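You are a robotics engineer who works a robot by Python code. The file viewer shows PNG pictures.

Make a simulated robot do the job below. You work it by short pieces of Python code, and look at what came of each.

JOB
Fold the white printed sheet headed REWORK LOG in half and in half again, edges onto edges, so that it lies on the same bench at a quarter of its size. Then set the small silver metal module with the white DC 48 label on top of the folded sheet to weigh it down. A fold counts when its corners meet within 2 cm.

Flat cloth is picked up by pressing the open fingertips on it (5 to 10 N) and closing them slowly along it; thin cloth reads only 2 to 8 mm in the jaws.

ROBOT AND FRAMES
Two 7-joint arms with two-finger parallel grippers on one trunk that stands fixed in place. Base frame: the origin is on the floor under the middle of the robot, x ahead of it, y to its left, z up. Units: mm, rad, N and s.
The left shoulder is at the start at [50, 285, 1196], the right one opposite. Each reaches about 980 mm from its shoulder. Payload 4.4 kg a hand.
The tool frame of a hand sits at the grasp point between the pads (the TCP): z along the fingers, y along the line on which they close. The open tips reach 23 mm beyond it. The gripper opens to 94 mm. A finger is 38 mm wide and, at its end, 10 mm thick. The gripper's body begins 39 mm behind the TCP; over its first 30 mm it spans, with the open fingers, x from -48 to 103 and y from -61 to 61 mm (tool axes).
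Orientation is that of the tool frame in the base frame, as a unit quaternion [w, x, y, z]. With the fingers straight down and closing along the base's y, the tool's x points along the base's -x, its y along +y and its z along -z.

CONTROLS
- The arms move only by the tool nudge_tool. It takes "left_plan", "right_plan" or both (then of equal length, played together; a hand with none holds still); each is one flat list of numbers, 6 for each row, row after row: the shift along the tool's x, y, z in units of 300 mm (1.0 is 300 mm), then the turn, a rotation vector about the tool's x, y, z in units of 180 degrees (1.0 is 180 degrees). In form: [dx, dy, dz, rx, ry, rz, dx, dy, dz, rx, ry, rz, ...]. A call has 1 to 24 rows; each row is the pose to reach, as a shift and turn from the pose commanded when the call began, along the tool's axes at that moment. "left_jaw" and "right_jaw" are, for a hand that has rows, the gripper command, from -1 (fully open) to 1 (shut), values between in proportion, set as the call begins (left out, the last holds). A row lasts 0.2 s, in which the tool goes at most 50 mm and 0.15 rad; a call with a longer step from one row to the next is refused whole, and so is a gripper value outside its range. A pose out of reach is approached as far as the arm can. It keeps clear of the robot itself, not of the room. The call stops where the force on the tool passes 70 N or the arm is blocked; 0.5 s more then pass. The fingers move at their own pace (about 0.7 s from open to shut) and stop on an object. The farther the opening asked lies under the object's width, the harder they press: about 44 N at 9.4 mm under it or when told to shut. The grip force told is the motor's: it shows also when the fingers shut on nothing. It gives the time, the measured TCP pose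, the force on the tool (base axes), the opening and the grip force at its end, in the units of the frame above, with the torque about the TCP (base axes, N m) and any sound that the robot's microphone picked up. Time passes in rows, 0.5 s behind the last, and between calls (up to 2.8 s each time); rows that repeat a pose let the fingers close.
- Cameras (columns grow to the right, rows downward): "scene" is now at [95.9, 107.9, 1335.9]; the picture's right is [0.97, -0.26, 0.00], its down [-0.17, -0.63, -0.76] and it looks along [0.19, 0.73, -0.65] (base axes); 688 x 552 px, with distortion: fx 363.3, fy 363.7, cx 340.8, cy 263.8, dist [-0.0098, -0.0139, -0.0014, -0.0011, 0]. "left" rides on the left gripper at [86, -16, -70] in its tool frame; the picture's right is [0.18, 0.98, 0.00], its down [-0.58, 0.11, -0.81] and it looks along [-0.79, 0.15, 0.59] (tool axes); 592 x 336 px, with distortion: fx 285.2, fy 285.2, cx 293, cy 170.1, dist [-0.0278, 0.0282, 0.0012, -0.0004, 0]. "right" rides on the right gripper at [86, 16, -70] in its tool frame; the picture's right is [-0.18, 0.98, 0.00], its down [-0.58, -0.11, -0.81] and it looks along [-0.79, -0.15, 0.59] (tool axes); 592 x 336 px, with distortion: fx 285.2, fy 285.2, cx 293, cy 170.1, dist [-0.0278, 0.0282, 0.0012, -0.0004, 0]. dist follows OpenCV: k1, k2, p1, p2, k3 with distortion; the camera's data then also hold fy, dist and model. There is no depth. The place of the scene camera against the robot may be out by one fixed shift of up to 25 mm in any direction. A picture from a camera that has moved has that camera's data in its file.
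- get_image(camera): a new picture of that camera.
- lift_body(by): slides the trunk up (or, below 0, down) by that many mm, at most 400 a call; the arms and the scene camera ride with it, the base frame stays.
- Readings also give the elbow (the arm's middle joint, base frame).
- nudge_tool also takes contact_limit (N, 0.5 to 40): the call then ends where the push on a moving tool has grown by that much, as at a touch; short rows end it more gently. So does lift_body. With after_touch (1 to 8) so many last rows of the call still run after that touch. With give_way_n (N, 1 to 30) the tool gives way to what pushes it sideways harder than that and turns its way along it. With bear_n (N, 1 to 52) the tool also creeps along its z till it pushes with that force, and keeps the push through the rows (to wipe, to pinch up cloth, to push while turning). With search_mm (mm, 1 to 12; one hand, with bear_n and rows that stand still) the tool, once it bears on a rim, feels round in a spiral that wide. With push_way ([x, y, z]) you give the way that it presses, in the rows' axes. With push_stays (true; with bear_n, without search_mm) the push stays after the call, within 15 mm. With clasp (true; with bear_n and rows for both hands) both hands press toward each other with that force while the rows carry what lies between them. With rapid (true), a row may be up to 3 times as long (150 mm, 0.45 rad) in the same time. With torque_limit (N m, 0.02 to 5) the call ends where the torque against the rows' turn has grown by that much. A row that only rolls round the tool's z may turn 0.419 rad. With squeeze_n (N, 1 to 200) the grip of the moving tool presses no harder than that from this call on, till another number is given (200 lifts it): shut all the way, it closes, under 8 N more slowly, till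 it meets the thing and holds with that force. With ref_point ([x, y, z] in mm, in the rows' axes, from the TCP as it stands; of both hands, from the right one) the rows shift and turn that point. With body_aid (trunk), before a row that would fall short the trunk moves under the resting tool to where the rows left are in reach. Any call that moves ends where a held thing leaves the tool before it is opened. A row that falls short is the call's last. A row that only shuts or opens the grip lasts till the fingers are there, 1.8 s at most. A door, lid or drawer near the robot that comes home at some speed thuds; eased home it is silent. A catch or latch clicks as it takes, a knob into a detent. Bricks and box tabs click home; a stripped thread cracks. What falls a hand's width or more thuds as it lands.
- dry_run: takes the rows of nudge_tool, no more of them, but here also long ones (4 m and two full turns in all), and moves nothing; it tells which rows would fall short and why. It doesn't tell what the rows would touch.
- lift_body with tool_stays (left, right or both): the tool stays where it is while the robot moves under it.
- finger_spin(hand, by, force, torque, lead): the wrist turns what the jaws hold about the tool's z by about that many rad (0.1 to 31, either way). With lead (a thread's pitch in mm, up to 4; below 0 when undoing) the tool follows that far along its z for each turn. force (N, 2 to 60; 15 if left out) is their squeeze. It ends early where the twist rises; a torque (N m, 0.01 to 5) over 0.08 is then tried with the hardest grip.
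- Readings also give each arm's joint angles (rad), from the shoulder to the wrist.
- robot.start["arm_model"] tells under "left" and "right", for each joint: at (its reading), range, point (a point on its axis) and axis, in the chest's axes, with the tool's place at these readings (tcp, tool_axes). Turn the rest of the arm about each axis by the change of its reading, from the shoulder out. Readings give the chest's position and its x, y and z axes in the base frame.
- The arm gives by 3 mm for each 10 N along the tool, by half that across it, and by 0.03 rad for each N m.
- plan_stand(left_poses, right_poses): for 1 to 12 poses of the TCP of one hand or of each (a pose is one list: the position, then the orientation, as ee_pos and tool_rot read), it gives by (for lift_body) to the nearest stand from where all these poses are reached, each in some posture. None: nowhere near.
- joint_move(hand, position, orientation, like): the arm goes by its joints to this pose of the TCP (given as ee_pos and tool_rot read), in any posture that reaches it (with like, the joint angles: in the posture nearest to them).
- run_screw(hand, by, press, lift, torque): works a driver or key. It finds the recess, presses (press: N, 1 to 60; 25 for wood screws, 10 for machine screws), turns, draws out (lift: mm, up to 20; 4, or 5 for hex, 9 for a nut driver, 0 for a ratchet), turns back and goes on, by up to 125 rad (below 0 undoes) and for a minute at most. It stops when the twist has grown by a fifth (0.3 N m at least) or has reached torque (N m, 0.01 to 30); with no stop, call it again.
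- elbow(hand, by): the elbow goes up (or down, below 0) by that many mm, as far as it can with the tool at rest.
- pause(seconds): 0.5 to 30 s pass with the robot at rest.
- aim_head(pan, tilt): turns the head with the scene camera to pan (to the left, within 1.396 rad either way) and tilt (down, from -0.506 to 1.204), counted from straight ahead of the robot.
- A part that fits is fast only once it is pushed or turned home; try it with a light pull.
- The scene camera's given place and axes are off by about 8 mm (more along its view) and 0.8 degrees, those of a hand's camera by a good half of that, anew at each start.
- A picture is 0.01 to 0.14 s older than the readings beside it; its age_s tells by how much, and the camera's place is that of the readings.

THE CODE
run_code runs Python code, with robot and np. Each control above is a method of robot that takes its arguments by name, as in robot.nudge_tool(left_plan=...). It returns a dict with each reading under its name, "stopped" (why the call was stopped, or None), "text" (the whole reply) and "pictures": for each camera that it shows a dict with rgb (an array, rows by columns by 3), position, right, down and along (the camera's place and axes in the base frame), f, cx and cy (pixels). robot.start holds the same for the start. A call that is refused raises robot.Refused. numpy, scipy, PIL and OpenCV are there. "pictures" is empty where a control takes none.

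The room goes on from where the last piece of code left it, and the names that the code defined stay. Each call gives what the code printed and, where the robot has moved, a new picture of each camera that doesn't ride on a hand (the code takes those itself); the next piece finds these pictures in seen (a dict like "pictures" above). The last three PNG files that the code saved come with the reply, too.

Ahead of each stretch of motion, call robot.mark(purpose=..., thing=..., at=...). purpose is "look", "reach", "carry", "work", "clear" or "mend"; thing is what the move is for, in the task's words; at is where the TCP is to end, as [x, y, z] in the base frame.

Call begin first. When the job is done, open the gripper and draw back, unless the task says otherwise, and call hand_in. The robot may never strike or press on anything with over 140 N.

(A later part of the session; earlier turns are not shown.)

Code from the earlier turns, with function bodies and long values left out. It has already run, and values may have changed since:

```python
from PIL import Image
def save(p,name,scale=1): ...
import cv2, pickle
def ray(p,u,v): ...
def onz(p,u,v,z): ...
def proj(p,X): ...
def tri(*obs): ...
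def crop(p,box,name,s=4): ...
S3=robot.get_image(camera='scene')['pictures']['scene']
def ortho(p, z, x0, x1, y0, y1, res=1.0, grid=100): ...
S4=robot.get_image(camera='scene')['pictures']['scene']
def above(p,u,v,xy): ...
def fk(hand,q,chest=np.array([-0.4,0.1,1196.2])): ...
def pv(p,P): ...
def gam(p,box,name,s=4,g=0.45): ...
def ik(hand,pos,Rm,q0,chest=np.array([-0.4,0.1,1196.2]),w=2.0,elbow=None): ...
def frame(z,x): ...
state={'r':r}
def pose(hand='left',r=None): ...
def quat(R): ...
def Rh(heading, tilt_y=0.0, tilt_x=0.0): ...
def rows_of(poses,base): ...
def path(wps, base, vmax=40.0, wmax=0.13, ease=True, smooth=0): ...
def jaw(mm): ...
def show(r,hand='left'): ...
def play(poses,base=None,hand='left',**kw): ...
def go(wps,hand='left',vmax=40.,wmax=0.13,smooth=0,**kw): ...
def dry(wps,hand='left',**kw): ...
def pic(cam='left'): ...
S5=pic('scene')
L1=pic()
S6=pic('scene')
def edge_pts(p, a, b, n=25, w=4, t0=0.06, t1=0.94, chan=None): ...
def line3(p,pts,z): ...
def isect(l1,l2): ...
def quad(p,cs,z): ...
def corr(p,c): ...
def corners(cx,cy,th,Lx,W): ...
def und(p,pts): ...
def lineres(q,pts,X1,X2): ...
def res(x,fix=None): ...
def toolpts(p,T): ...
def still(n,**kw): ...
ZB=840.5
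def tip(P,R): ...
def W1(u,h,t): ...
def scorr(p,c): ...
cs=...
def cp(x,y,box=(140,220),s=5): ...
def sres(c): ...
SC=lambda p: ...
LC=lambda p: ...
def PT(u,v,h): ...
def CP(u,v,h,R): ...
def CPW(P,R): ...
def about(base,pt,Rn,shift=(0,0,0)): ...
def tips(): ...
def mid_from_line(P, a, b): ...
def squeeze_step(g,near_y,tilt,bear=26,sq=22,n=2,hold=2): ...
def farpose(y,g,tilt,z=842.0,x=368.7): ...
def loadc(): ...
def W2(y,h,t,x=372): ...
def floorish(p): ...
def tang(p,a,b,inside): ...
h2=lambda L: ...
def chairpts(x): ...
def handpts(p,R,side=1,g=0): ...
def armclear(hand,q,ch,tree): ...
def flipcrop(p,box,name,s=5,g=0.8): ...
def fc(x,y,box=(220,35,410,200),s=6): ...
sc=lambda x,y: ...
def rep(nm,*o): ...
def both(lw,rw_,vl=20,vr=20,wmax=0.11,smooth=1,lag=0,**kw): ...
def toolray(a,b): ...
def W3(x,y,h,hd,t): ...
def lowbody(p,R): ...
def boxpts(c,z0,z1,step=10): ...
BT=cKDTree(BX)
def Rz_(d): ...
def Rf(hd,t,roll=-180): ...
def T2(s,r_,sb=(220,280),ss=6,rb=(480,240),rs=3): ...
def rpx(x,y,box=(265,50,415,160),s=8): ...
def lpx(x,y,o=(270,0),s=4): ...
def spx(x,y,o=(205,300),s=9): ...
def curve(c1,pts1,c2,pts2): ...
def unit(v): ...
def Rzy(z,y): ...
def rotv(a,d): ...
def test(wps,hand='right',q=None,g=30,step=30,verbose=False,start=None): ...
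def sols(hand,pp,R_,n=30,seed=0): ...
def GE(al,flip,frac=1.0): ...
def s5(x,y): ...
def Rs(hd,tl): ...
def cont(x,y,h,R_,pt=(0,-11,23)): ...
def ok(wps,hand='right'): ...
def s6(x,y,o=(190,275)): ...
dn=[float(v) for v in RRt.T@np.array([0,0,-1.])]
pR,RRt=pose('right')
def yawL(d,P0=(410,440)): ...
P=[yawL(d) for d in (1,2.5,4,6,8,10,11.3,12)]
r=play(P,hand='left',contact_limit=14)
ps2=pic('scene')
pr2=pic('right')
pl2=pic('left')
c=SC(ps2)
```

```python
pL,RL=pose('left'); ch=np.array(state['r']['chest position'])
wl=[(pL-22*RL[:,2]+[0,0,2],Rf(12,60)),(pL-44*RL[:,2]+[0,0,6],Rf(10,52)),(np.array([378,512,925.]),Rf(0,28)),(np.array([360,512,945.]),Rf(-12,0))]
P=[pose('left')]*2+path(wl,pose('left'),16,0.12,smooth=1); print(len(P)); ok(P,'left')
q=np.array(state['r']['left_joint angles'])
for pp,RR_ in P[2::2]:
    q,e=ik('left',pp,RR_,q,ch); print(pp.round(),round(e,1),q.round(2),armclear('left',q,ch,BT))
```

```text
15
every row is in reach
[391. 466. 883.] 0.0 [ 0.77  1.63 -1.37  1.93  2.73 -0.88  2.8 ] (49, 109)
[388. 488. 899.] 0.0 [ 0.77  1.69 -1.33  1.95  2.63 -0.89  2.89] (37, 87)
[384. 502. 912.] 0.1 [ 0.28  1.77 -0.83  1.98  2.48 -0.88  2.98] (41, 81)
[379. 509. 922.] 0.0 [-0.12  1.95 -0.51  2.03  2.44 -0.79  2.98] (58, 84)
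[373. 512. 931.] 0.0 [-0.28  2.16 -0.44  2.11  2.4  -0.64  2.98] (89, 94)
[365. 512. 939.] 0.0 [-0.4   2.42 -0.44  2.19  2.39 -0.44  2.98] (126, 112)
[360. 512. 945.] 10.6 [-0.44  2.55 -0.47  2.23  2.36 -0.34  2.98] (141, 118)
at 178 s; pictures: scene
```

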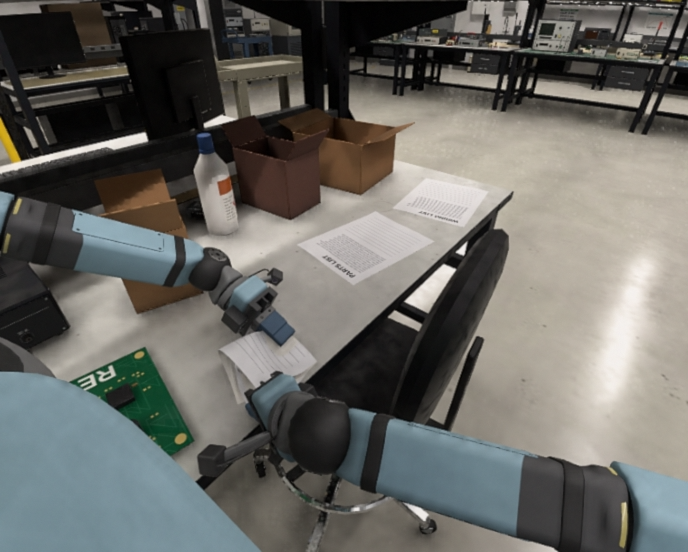

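```python
wl=[(pL-22*RL[:,2]+[0,0,2],Rf(11,60)),(pL-42*RL[:,2]+[0,0,5],Rf(8,55)),(np.array([372,512,918.]),Rf(-4,50))]
P=[pose('left')]*3+path(wl,pose('left'),13,0.1,smooth=1)
q=np.array(state['r']['left_joint angles']); cl=99
for pp,RR_ in P[3:]+path([cont(315,505,40,Rf(-15,46)),cont(312,497,1,Rf(-15,46)),cont(298,470,1,Rf(-5,46))],P[-1],20,0.1):
    q,e=ik('left',pp,RR_,q,ch); a=armclear('left',q,ch,BT); print(pp.round(),round(e,1),q.round(2),a)
if ok(P,'left'):
    robot.mark(purpose='clear',thing='REWORK LOG sheet',at=[372,512,918])
    r=play(P,hand='left',left_jaw=jaw(18)); print('R',r['right_ee_pos'],r['right_force'])
ps2=pic('scene'); pr2=pic('right'); pl2=pic('left'); gam(pr2,(0,0,592,336),'r.png',2,1.1); save(pl2,'l.png',2); gam(ps2,(190,275,350,435),'s.png',6,1.0)
```

```text
[391. 465. 883.] 0.0 [ 0.77  1.63 -1.37  1.93  2.73 -0.88  2.8 ] (49, 111)
[390. 474. 889.] 0.0 [ 0.77  1.65 -1.37  1.93  2.73 -0.88  2.8 ] (43, 101)
[388. 485. 896.] 0.0 [ 0.78  1.67 -1.35  1.93  2.68 -0.91  2.83] (35, 91)
[386. 494. 903.] 0.0 [ 0.78  1.69 -1.32  1.93  2.61 -0.95  2.88] (29, 83)
[381. 502. 910.] 0.0 [ 0.79  1.69 -1.3   1.92  2.55 -1.04  2.88] (22, 79)
[376. 508. 914.] 0.0 [ 0.79  1.69 -1.28  1.91  2.5  -1.1   2.88] (19, 73)
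[372. 512. 918.] 0.0 [ 0.8   1.69 -1.27  1.91  2.47 -1.15  2.87] (16, 70)
[363. 512. 916.] 0.0 [ 0.79  1.7  -1.27  1.92  2.45 -1.16  2.85] (19, 71)
[344. 513. 911.] 0.0 [ 0.78  1.73 -1.29  1.95  2.42 -1.18  2.8 ] (25, 75)
[325. 513. 906.] 0.0 [ 0.77  1.75 -1.3   1.98  2.38 -1.19  2.76] (32, 80)
[316. 511. 893.] 0.0 [ 0.75  1.74 -1.32  1.98  2.35 -1.18  2.74] (38, 85)
[315. 507. 875.] 0.0 [ 0.74  1.72 -1.34  1.97  2.34 -1.14  2.72] (42, 89)
[310. 498. 865.] 0.0 [ 0.72  1.72 -1.36  2.    2.35 -1.07  2.74] (53, 97)
[303. 486. 865.] 0.0 [ 0.72  1.75 -1.38  2.05  2.37 -0.98  2.78] (68, 106)
[299. 479. 865.] 0.0 [ 0.71  1.76 -1.4   2.08  2.38 -0.93  2.8 ] (76, 113)
every row is in reach
t 181.5 stopped None pos [371.9, 510.6, 917.6] F [0.0, -0.1, 0.2] T [0.0, -0.03, -0.01] open 18.2 grip 0.0 elbow [29.8, 705.0, 1204.6] q [0.777, 1.703, -1.257, 1.922, 2.478, -1.115, 2.875] chest z 1177.4
  > left joints allow a turn about the tool's z of: [5.934, -0.175]
R [289.9, 376.8, 862.9] [0.0, 0.1, 13.0]
at 182 s; pictures: scene, r.png, l.png, s.png
```

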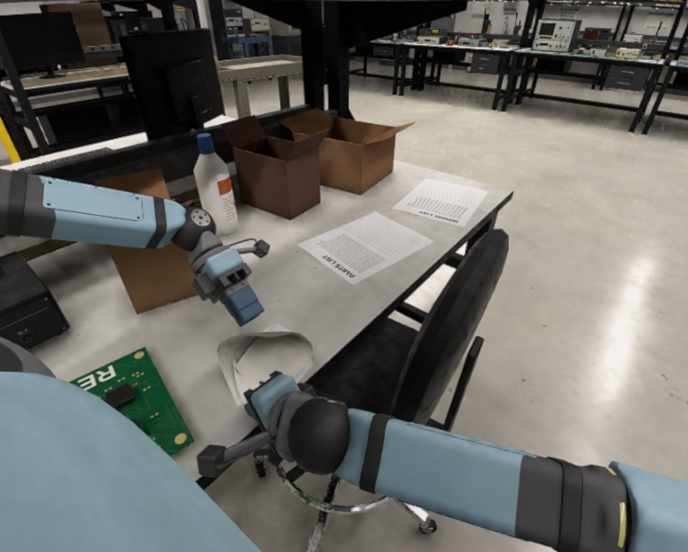

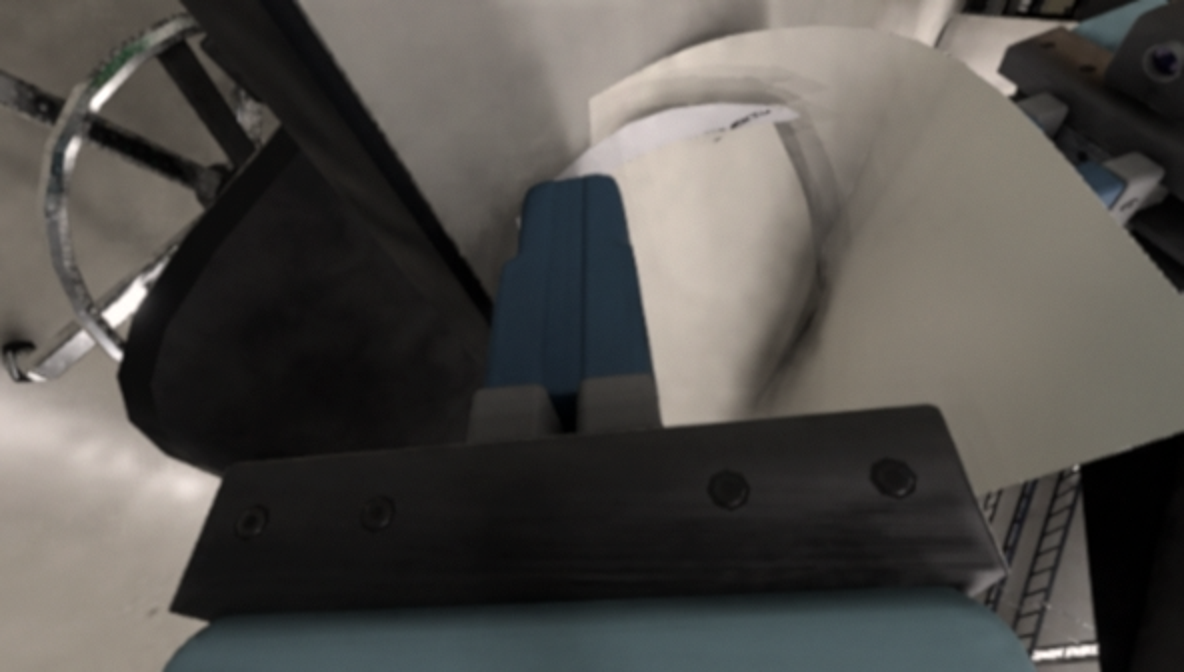

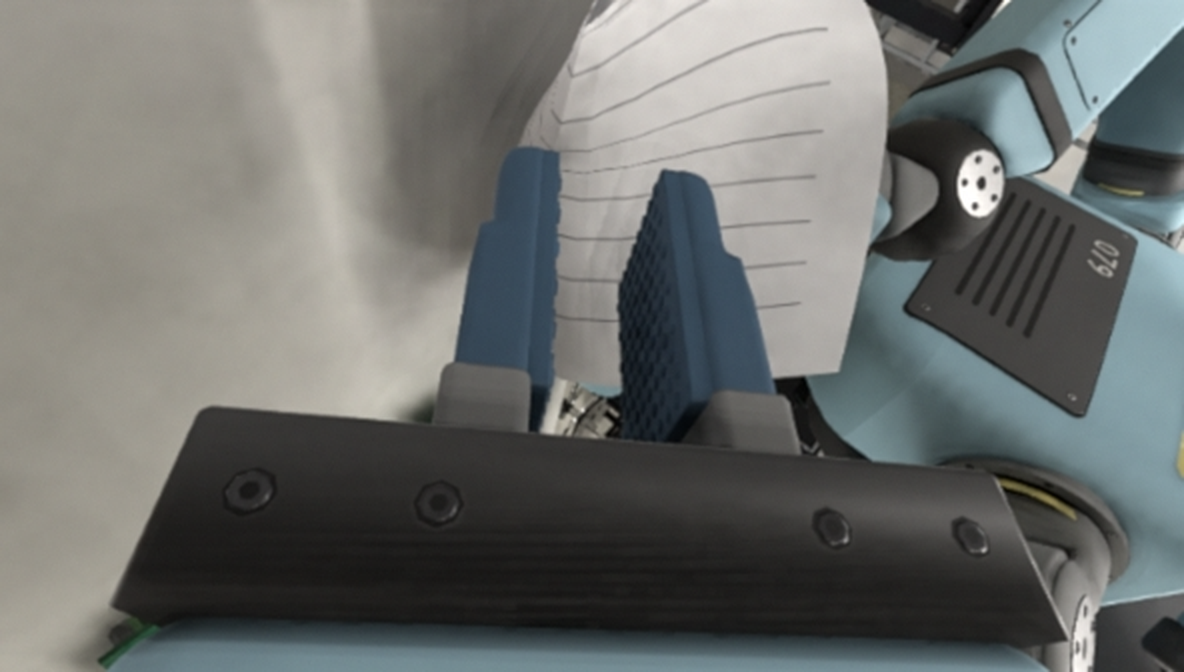

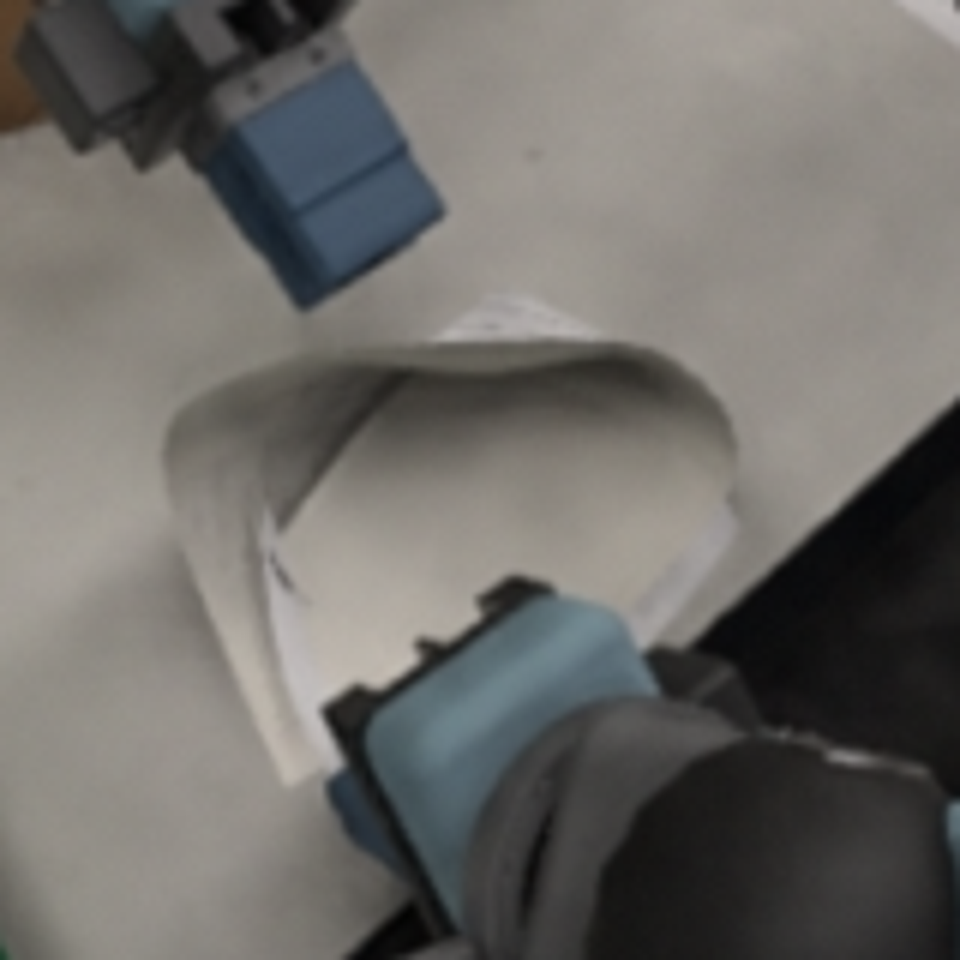

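```python
c=SC(ps2); L=LC(pl2)
print("A' corner",tri((c,*s6(290,787)),(pr2,294,49.5)))
print('B ridge end',tri((c,*s6(272,520)),(pr2,399,58)))
print('A corner',tri((c,*s6(432,345)),(L,419,186)))
for z in (843,850,860,870,880): print(z,'vertex',onz(c,*s6(515,293),z).round(),'low hinge end',onz(c,*s6(738,522),z).round(),'B ridge mid',onz(c,*s6(410,375),z).round())
print('B ridge'); curve(pr2,[(388,62),(396,85),(405,110),(410,135)],c,[s6(280,535),s6(340,450),s6(410,375),s6(480,310)])
gam(ps2,(205,315,325,415),'s.png',10,1.6); gam(pr2,(240,0,490,220),'r.png',5,2.0); gam(pl2,(220,0,460,220),'l.png',5,1.3)
```

```text
A' corner (array([273.54, 417.17, 840.29]), [array([0.5, 0.2]), array([ 1.3, -1.7])])
B ridge end (array([311.86, 468.81, 867.15]), [array([0.5, 0.1]), array([ 0.9, -1.3])])
A corner (array([320.26, 415.07, 965.16]), [array([-9.7, -1.3]), array([  8.3, -18.3])])
843 vertex [425. 505. 843.] low hinge end [405. 389. 843.] B ridge mid [382. 503. 843.]
850 vertex [421. 499. 850.] low hinge end [401. 384. 850.] B ridge mid [378. 497. 850.]
860 vertex [415. 491. 860.] low hinge end [395. 378. 860.] B ridge mid [373. 489. 860.]
870 vertex [409. 482. 870.] low hinge end [390. 372. 870.] B ridge mid [368. 480. 870.]
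880 vertex [403. 474. 880.] low hinge end [384. 366. 880.] B ridge mid [362. 472. 880.]
B ridge
   [323. 475. 858.] 0.0 0.33
   [345. 481. 862.] 0.0 1.15
   [365. 479. 871.] 0.0 1.93
   [390. 478. 877.] 0.0 2.88
at 182 s; pictures: s.png, r.png, l.png
```

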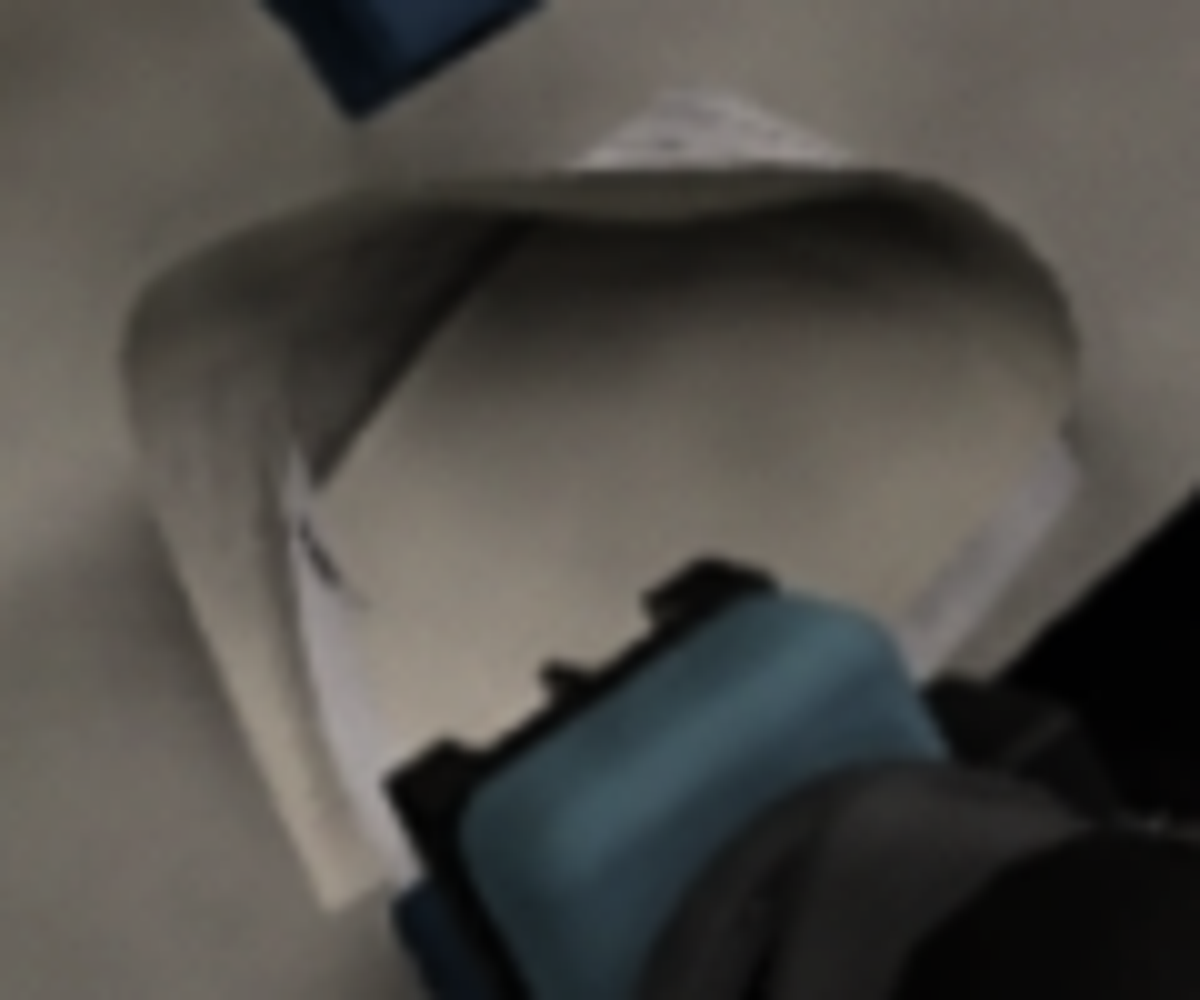

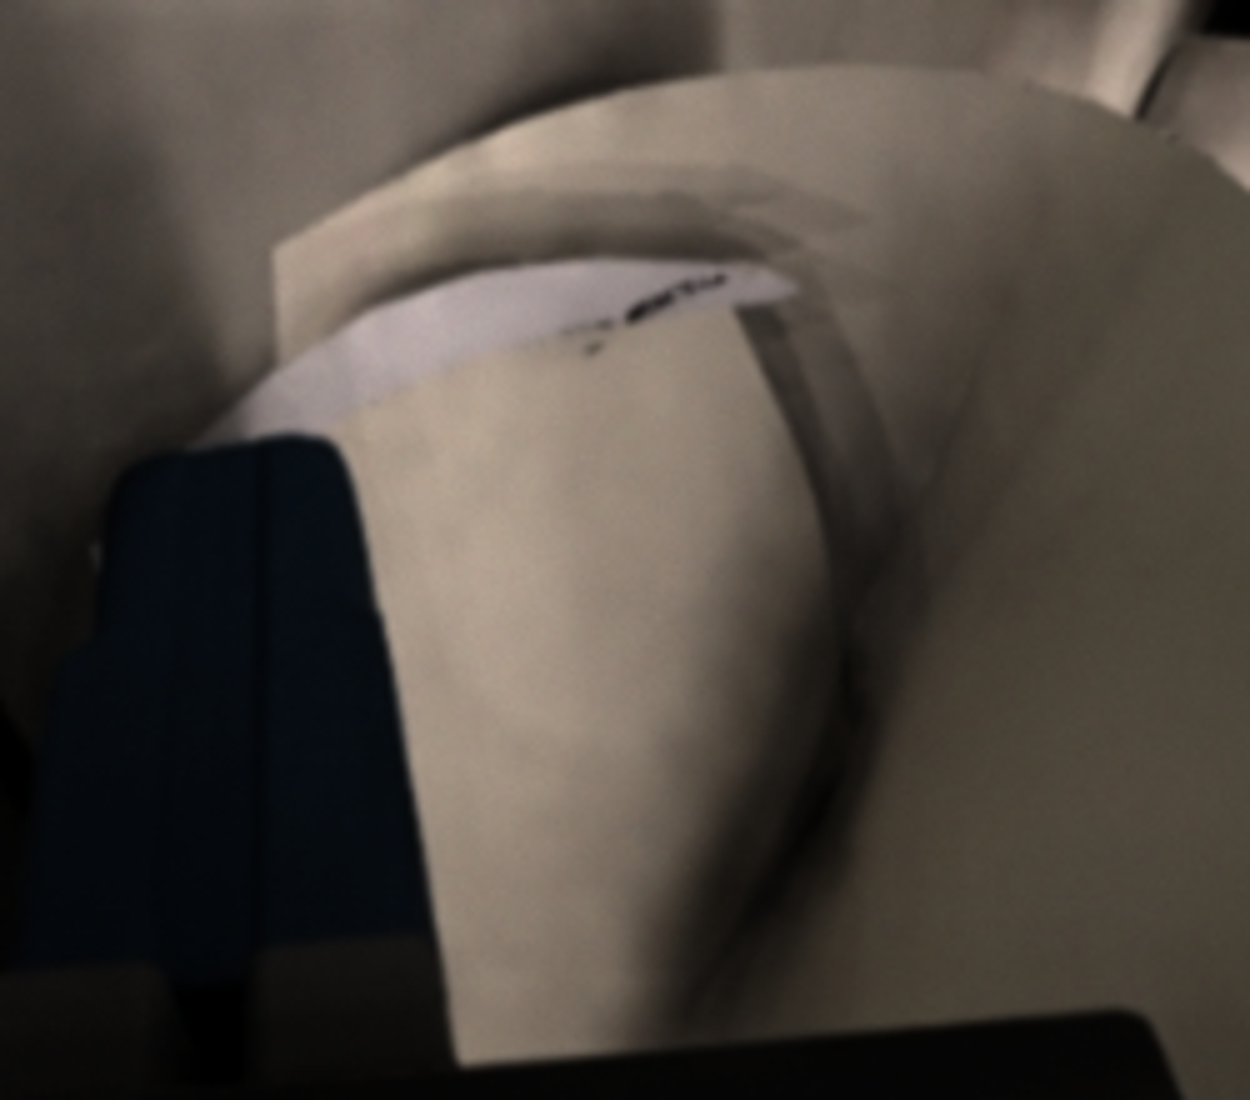

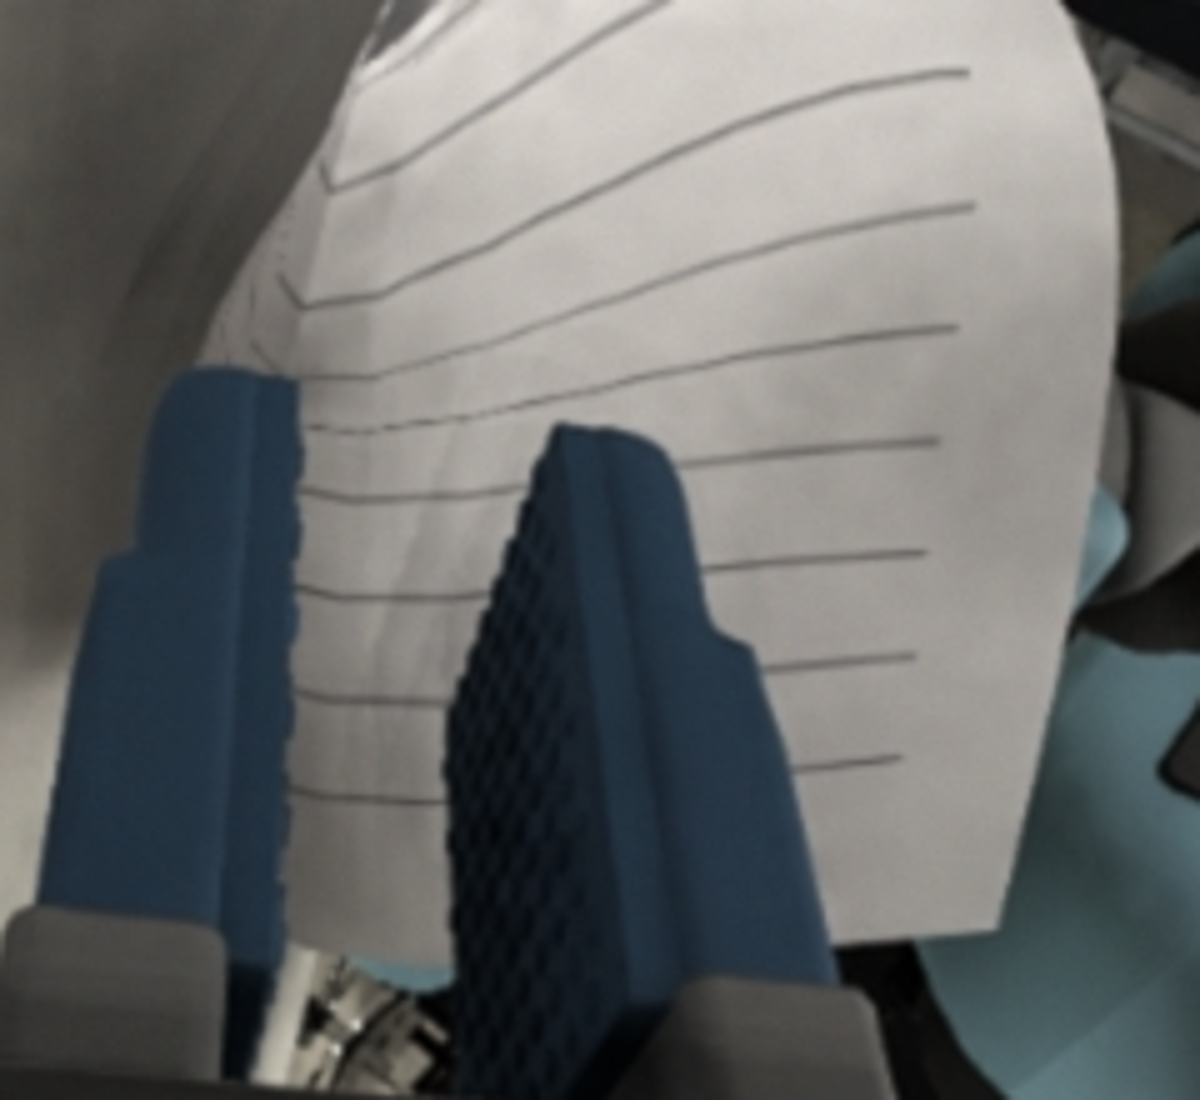

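```python
names=[k for k,v in globals().items() if isinstance(v,dict) and 'rgb' in v]; print(names)
print(cs)
p0=robot.start['pictures']['scene']; c0=SC(p0)
im=ortho(c0,ZB,200,620,350,720,0.4,50); Image.fromarray(im).save('s.png')
import glob,os; print(sorted(glob.glob('*.png'),key=os.path.getmtime))
```

```text
['L', 'S0', 'S1', 'L0', 'S2', 'c', 'S3', 'S4', 'S5', 'L1', 'S6', 'L2', 'L3', 'L4', 'S7', 'L5', 'S8', 'L6', 'S9', 'L7', 'S10', 'ps', 'L8', 'S11', 'L9', 'S12', 'L10', 'S13', 'L11', 'S14', 'L12', 'S15', 'L13', 'S16', 'L14', 'S17', 'L15', 'S18', 'L16', 'S19', 'L17', 'S20', 'L18', 'S21', 'L19', 'S22', 'L20', 'S23', 'L21', 'S24', 'L22', 'S25', 'L23', 'S26', 'L24', 'S27', 'L25', 'S28', 'L26', 'S29', 'La', 'L27', 'S30', 'L28', 'S31', 'L29', 'S32', 'P_', 'S_', 'L30', 'S33', 'L31', 'S34', 'L32', 'S35', 'L33', 'S36', 'L34', 'S37', 'L35', 'S38', 'L36', 'S39', 'q_', 'S40', 'L37', 'L38', 'R2p', 'S41', 'L39', 'R3p', 'S42', 'pl', 'pr', 'psA', 'plA', 'prA', 'ps1', 'pl1', 'pr1', 'pr2', 'pl2', 'ps2', 'cam']
[(183, 345), (279, 389), (351, 290), (269, 266)]
['s1.png', 's2.png', 'c1.png', 's0.png', 's3.png', 'o3.png', 'c3.png', 'c0.png', 's4.png', 'c4.png', 'l1.png', 'l2.png', 'l3.png', 'l4.png', 'l5.png', 'l6.png', 'l7.png', 'l8.png', 'l9.png', 'l10.png', 'l11.png', 'l12.png', 'l13.png', 'l14.png', 'l15.png', 'l16.png', 'l17.png', 'l18.png', 'l19.png', 'l20.png', 'l21.png', 'l22.png', 'l23.png', 'l24.png', 'l25.png', 'l26.png', 'l27.png', 'l28.png', 'l29.png', 'l30.png', 'l31.png', 'l32.png', 'l33.png', 'la.png', 'l34.png', 'l35.png', 'l36.png', 'c.png', 'r1.png', 'l37.png', 'l38.png', 'l39.png', 'b.png', 'a.png', 'r2.png', 'r0.png', 'r.png', 'l.png', 's.png']
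at 182 s; pictures: s.png
```

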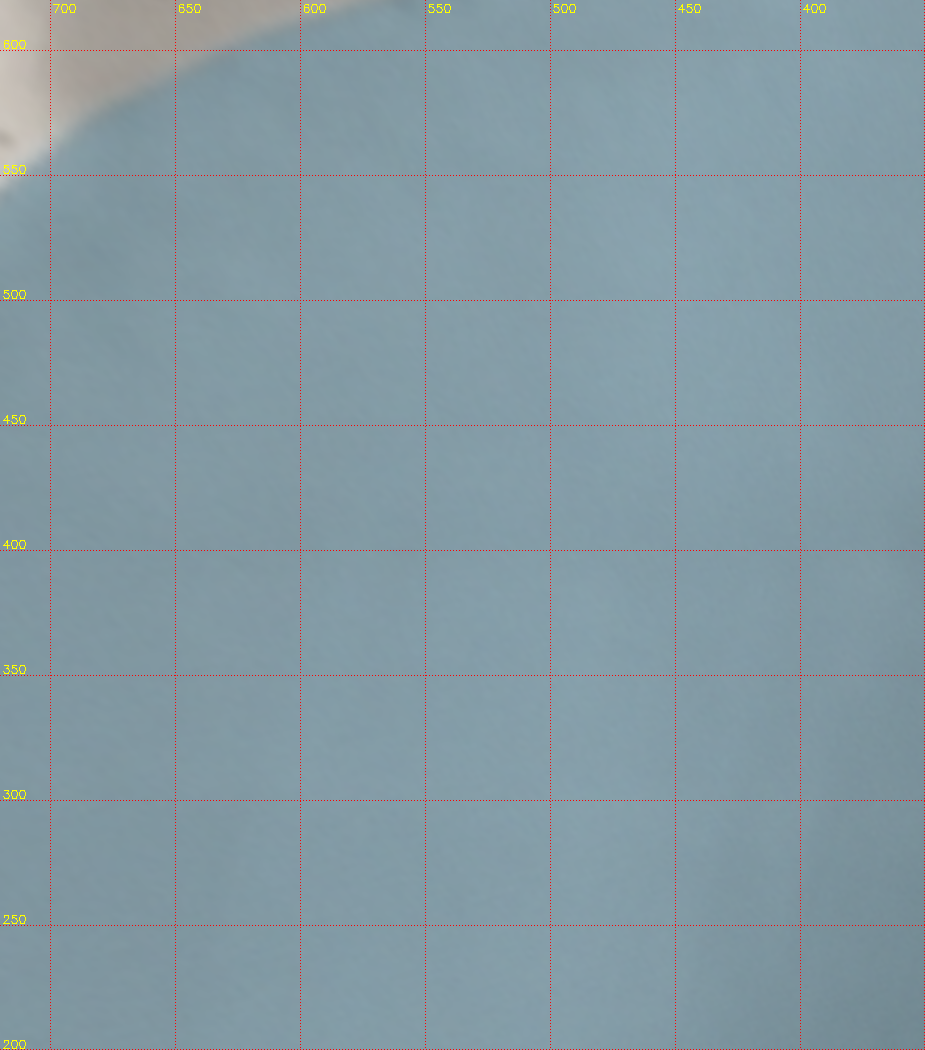

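```python
ims=[]
for S in (S3,S4,S5,S6):
    ims.append(cv2.resize(S['rgb'],(516,414)))
Image.fromarray(np.vstack([np.hstack(ims[:2]),np.hstack(ims[2:])])).save('a.png')
for S in (S3,S4,S5):
    P=np.array([onz(SC(S),u,v,ZB) for u,v in cs]); print(P[:,:2].round().tolist(),[round(np.linalg.norm(P[i]-P[i-1])) for i in range(4)])
im=ortho(SC(S4),ZB,200,620,350,760,0.4,50); Image.fromarray(im).save('s.png')
im=ortho(LC(L1),ZB,200,620,350,760,0.4,50); Image.fromarray(im).save('l.png')
```

```text
[[272.0, 508.0], [306.0, 323.0], [540.0, 353.0], [499.0, 530.0]] [228, 188, 236, 182]
[[323.0, 1307.0], [469.0, 896.0], [1118.0, 1443.0], [992.0, 2098.0]] [1036, 436, 848, 667]
[[290.0, 612.0], [341.0, 405.0], [615.0, 475.0], [558.0, 682.0]] [277, 213, 282, 215]
at 182 s; pictures: a.png, s.png, l.png
```

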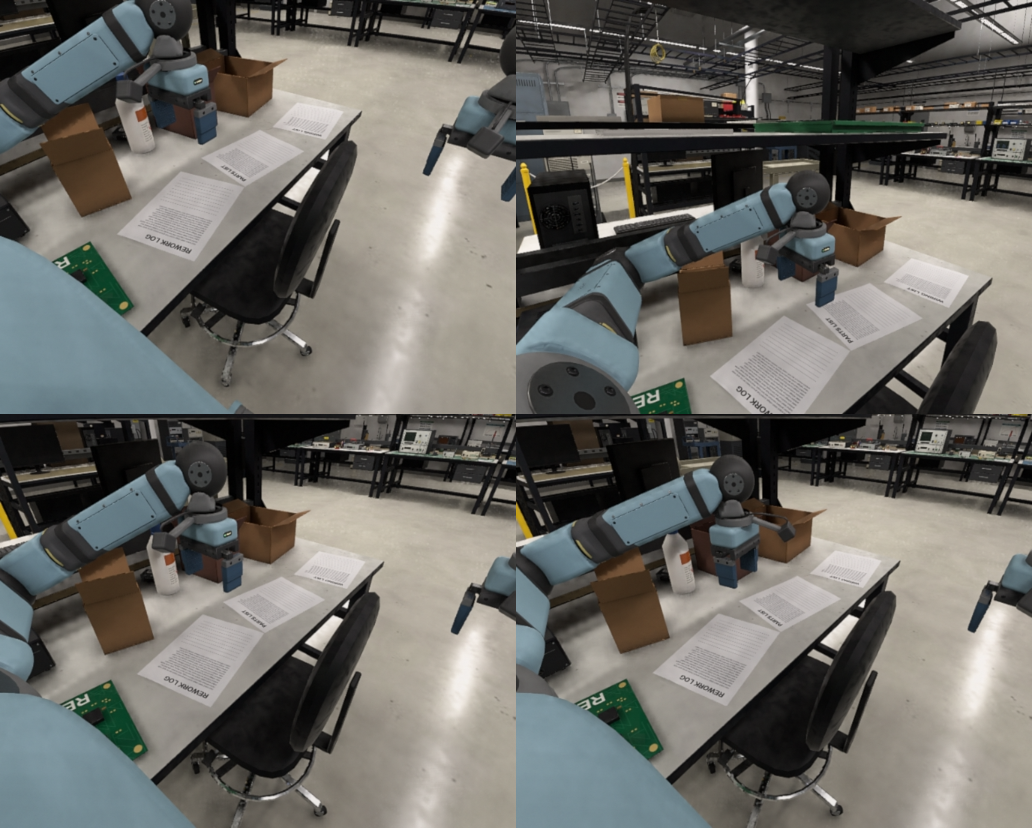

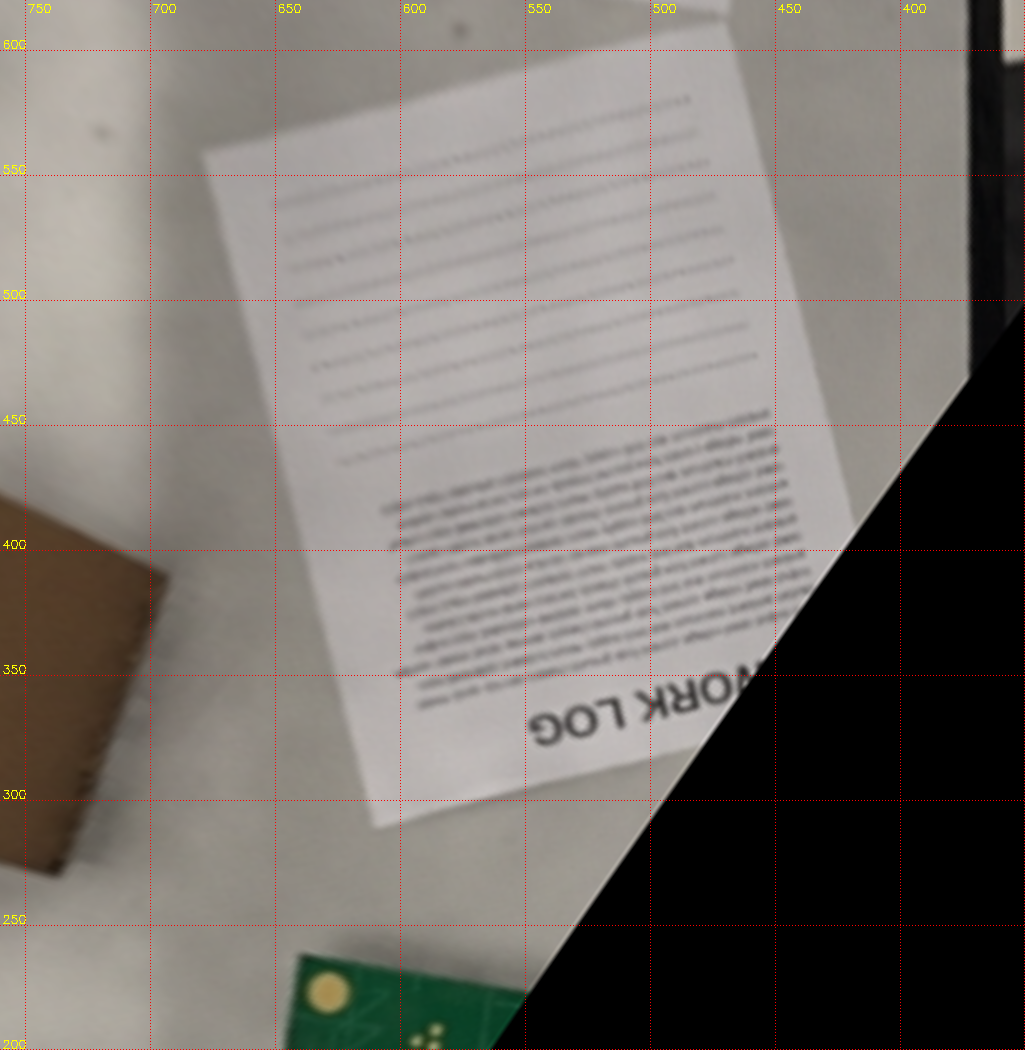

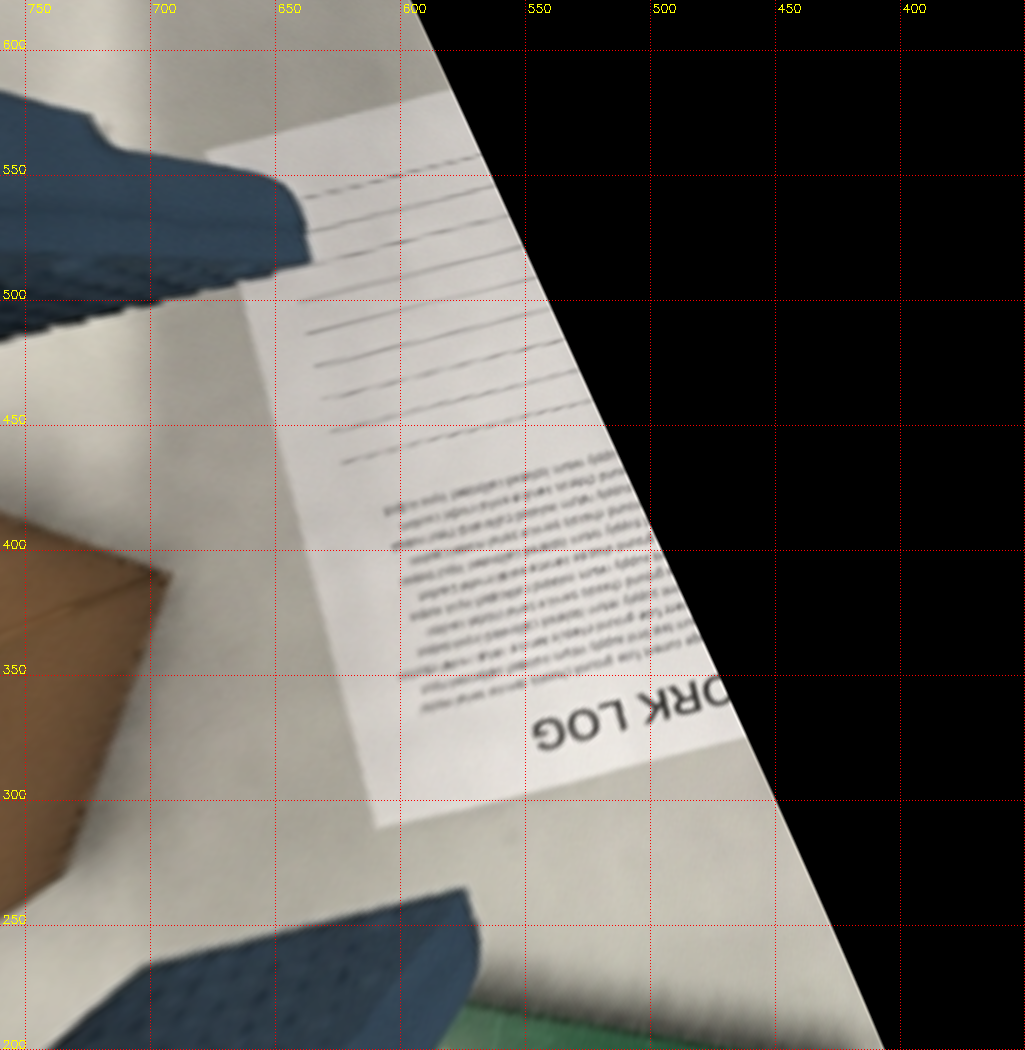

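```python
def s10(x,y): return (205+x/10-.5,315+y/10-.5)
def r5(x,y): return (240+x/5-.5,y/5-.5)
print("violet outer edge"); curve(pr2,[r5(*a) for a in [(798,287),(700,262),(600,258),(480,272),(370,312),(270,375),(200,438)]],c,[s10(*a) for a in [(293,435),(288,560),(308,690),(350,790),(400,880),(440,950)]])
print("cream boundary"); curve(pr2,[r5(*a) for a in [(735,310),(640,322),(550,340),(450,372),(350,412)]],c,[s10(*a) for a in [(325,470),(305,510),(345,590),(370,680),(400,760),(440,850)]])
print("A' open edge"); curve(pr2,[r5(*a) for a in [(275,250),(400,170),(550,105),(700,72),(850,65),(1000,78),(1140,122),(1245,185)]],c,[s10(*a) for a in [(332,912),(270,770),(200,610),(150,500),(122,380),(135,305),(200,250),(330,200),(480,178)]])
print('vertex',tri((c,*s10(705,92)),(L,220+375/5,45/5)))
print('vertex',tri((c,*s10(680,92)),(L,220+355/5,90/5)))
```

```text
violet outer edge
   [295. 449. 874.] 0.0 1.08
   [294. 449. 864.] 0.1 1.43
   [289. 441. 858.] 0.0 2.01
   [287. 434. 849.] 0.0 2.69
   [285. 423. 844.] 0.1 3.44
   [282. 410. 842.] 0.0 4.27
   [279. 399. 843.] 0.1 5.0
cream boundary
   [304. 454. 866.] 0.0 1.51
   [303. 448. 858.] 0.0 2.21
   [298. 438. 853.] 0.0 3.02
   [294. 427. 848.] 0.1 3.94
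   [290. 416. 844.] 0.1 4.75
A' open edge
   [273. 417. 841.] 2.3 0.0
   [278. 434. 842.] 0.1 0.6
   [408. 625. 746.] 0.1 6.99
   [361. 576. 807.] 0.1 6.27
   [288. 472. 869.] 0.0 2.61
   [287. 470. 883.] 0.1 3.06
   [307. 497. 892.] 0.0 5.23
   [277. 447. 907.] 0.0 2.89
vertex (array([402.35, 473.44, 879.74]), [array([ 0.3, -0.1]), array([-0.6,  1.2])])
vertex (array([399.43, 476.15, 880.29]), [array([ 0.4, -0.1]), array([-0.9,  1.8])])
at 182 s; pictures: none, as the robot has not moved
```

```python
def tile(lst,box,s,ncol,g=1.0):
    ims=[]
    for n in lst:
        a=(255*(globals()[n]['rgb']/255.)**g).astype('u1'); a=np.array(Image.fromarray(a).crop(box).resize((int((box[2]-box[0])*s),int((box[3]-box[1])*s)),Image.BICUBIC)); cv2.putText(a,n,(5,20),0,0.7,(255,255,0),2); ims.append(a)
    while len(ims)%ncol: ims.append(ims[0]*0)
    return Image.fromarray(np.vstack([np.hstack(ims[i:i+ncol]) for i in range(0,len(ims),ncol)]))
tile(['S%d'%i for i in range(27,39)],(170,260,400,480),1.7,4).save('a.png')
tile(['L%d'%i for i in range(27,39)],(80,0,520,260),0.9,4).save('b.png')
```

```text
at 182 s; pictures: a.png, b.png
```

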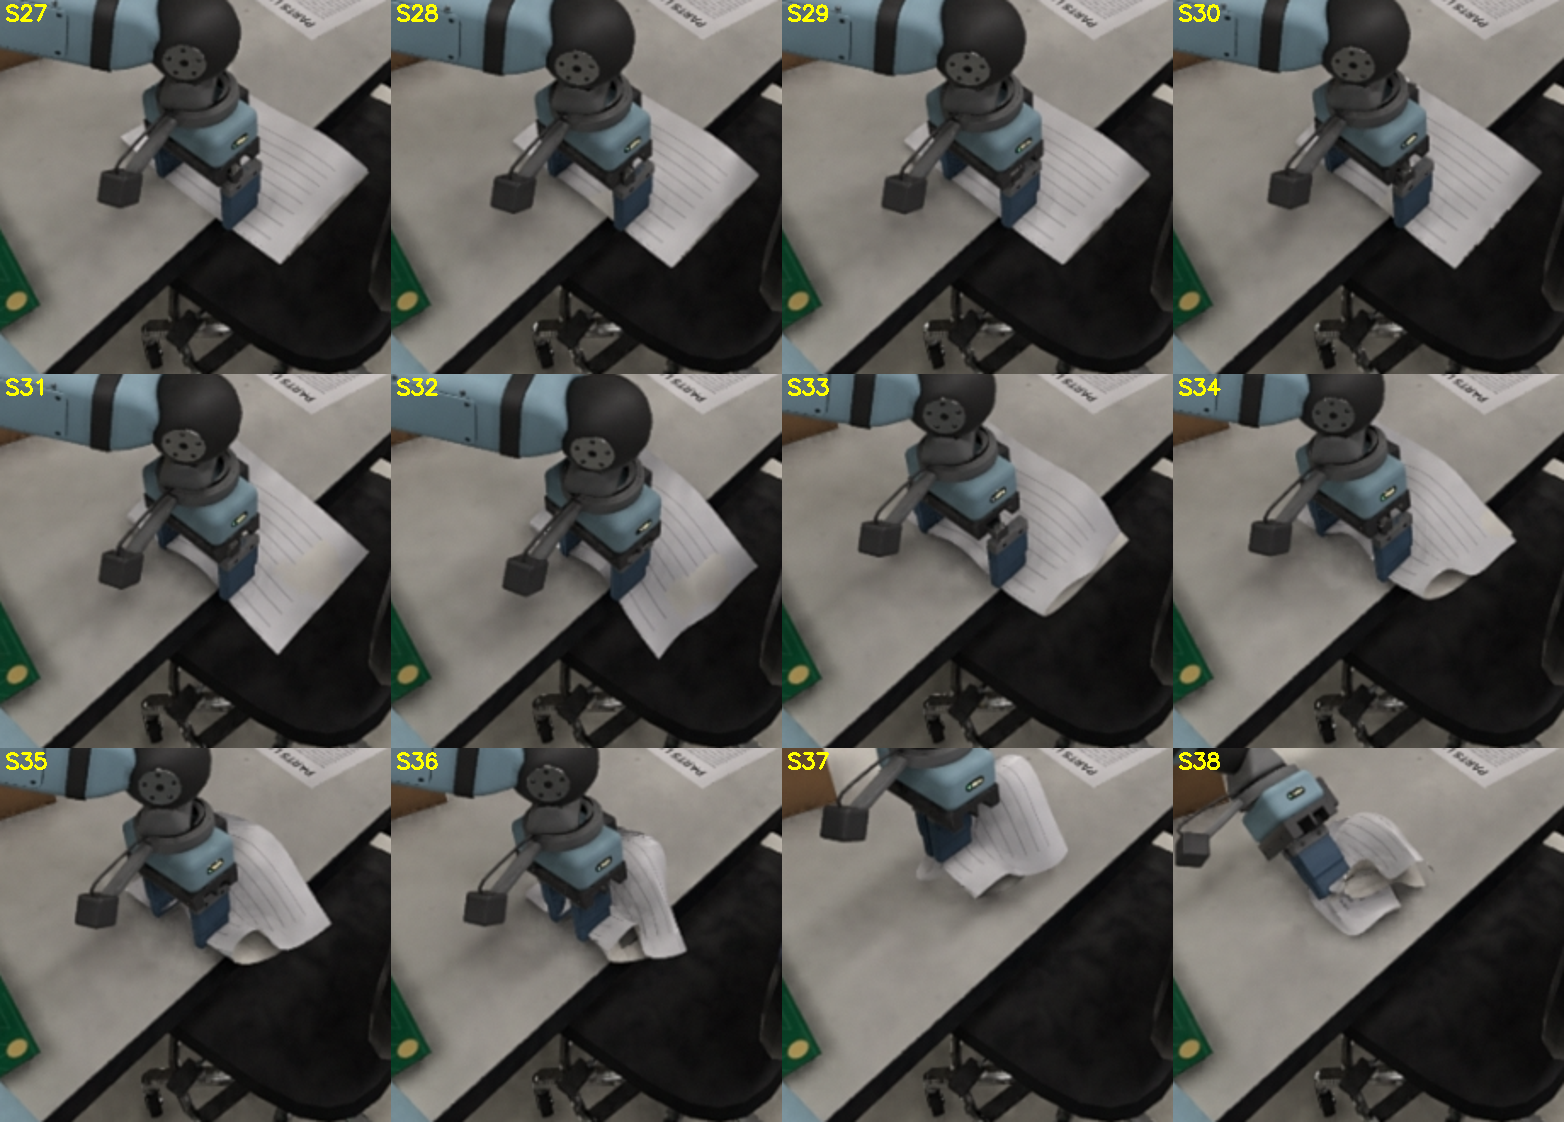

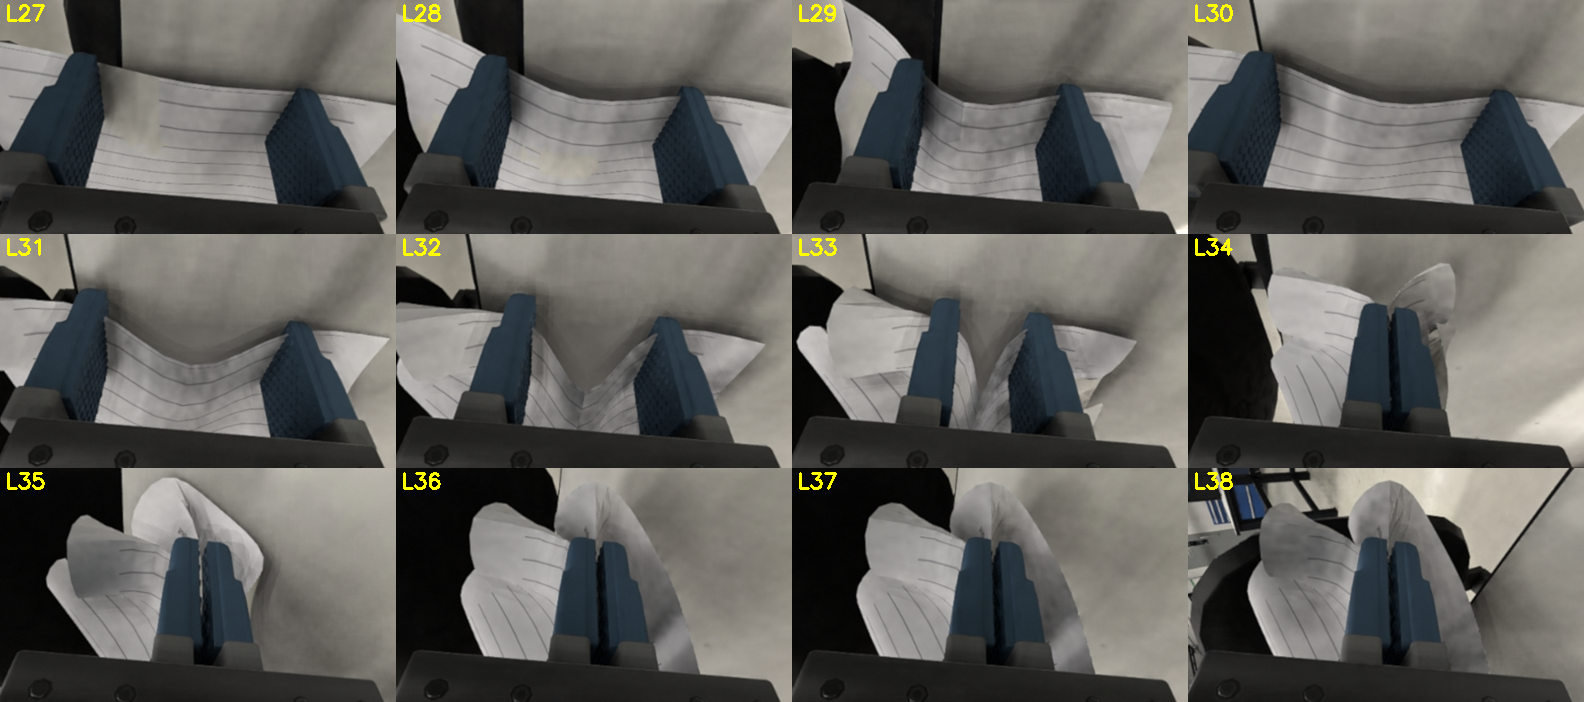

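```python
print('open edge of hood (right x left)')
edge=curve(pr2,[(470,26),(490,37),(510,55),(530,78),(550,100),(570,123),(590,147)],L,[(270,188),(280,190),(300,194),(340,193),(385,189),(419,186)])
print('free edge (right x left)')
fe=curve(pr2,[(590,218),(560,226),(530,235),(500,244)],L,[(419,186),(430,140),(440,100),(443,60),(440,25),(432,0)])
print('corner',curve(L,[(419,186)],c,[s10(*a) for a in [(135,305),(200,250),(330,200),(480,178),(600,172),(750,168),(900,172),(1000,220)]]))
```

```text
open edge of hood (right x left)
   [304. 492. 895.] 4.6 0.0
   [310. 493. 904.] 0.0 1.06
   [315. 489. 916.] 0.1 2.04
   [318. 478. 928.] 0.1 2.71
   [318. 466. 938.] 0.4 3.29
   [317. 455. 947.] 0.2 3.74
   [318. 446. 955.] 0.0 4.22
free edge (right x left)
   [323. 417. 962.] 0.7 0.48
   [332. 415. 958.] 0.3 0.78
   [344. 412. 953.] 0.2 1.21
   [357. 408. 947.] 0.2 1.81
   [305. 418. 969.] 0.1 2.22
corner [[304.52 417.81 969.3 ]]
at 182 s; pictures: none, as the robot has not moved
```

```python
RP=Rf(-14,46)
wl=[cont(362,492,92,Rf(-10,48)),cont(353,465,103,RP),cont(346,457,84,RP),cont(333,452,55,RP),cont(322,449,28,RP)]
P=path(wl,pose('left'),15,0.1,smooth=1)
q=np.array(state['r']['left_joint angles']); cl=99
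for pp,RR_ in P:
    q,e=ik('left',pp,RR_,q,ch); cl=min(cl,armclear('left',q,ch,BT)[0])
print(len(P),cl,q.round(2))
if ok(P,'left') and cl>=15:
    robot.mark(purpose='work',thing='REWORK LOG sheet',at=[float(v) for v in wl[-1][0].round()])
    r=play(P,hand='left',left_jaw=1); print('R',r['right_ee_pos'],r['right_force'])
ps2=pic('scene'); pr2=pic('right'); pl2=pic('left'); gam(pr2,(0,0,592,336),'r.png',2,1.1); save(pl2,'l.png',2); gam(ps2,(190,275,350,435),'s.png',6,1.0)
```

```text
12 21 [ 0.73  1.69 -1.28  2.08  2.3  -1.08  2.88]
every row is in reach
t 184.5 stopped None pos [324.5, 455.2, 890.7] F [0.6, 0.0, 0.8] T [0.01, 0.03, 0.0] open 0.0 grip 31.5 elbow [33.9, 704.4, 1203.5] q [0.707, 1.693, -1.257, 2.079, 2.306, -1.075, 2.871] chest z 1177.4
  > left joints allow a turn about the tool's z of: [5.934, -0.175]
R [289.9, 376.8, 862.9] [0.4, -0.4, 14.3]
at 185 s; pictures: scene, r.png, l.png, s.png
```

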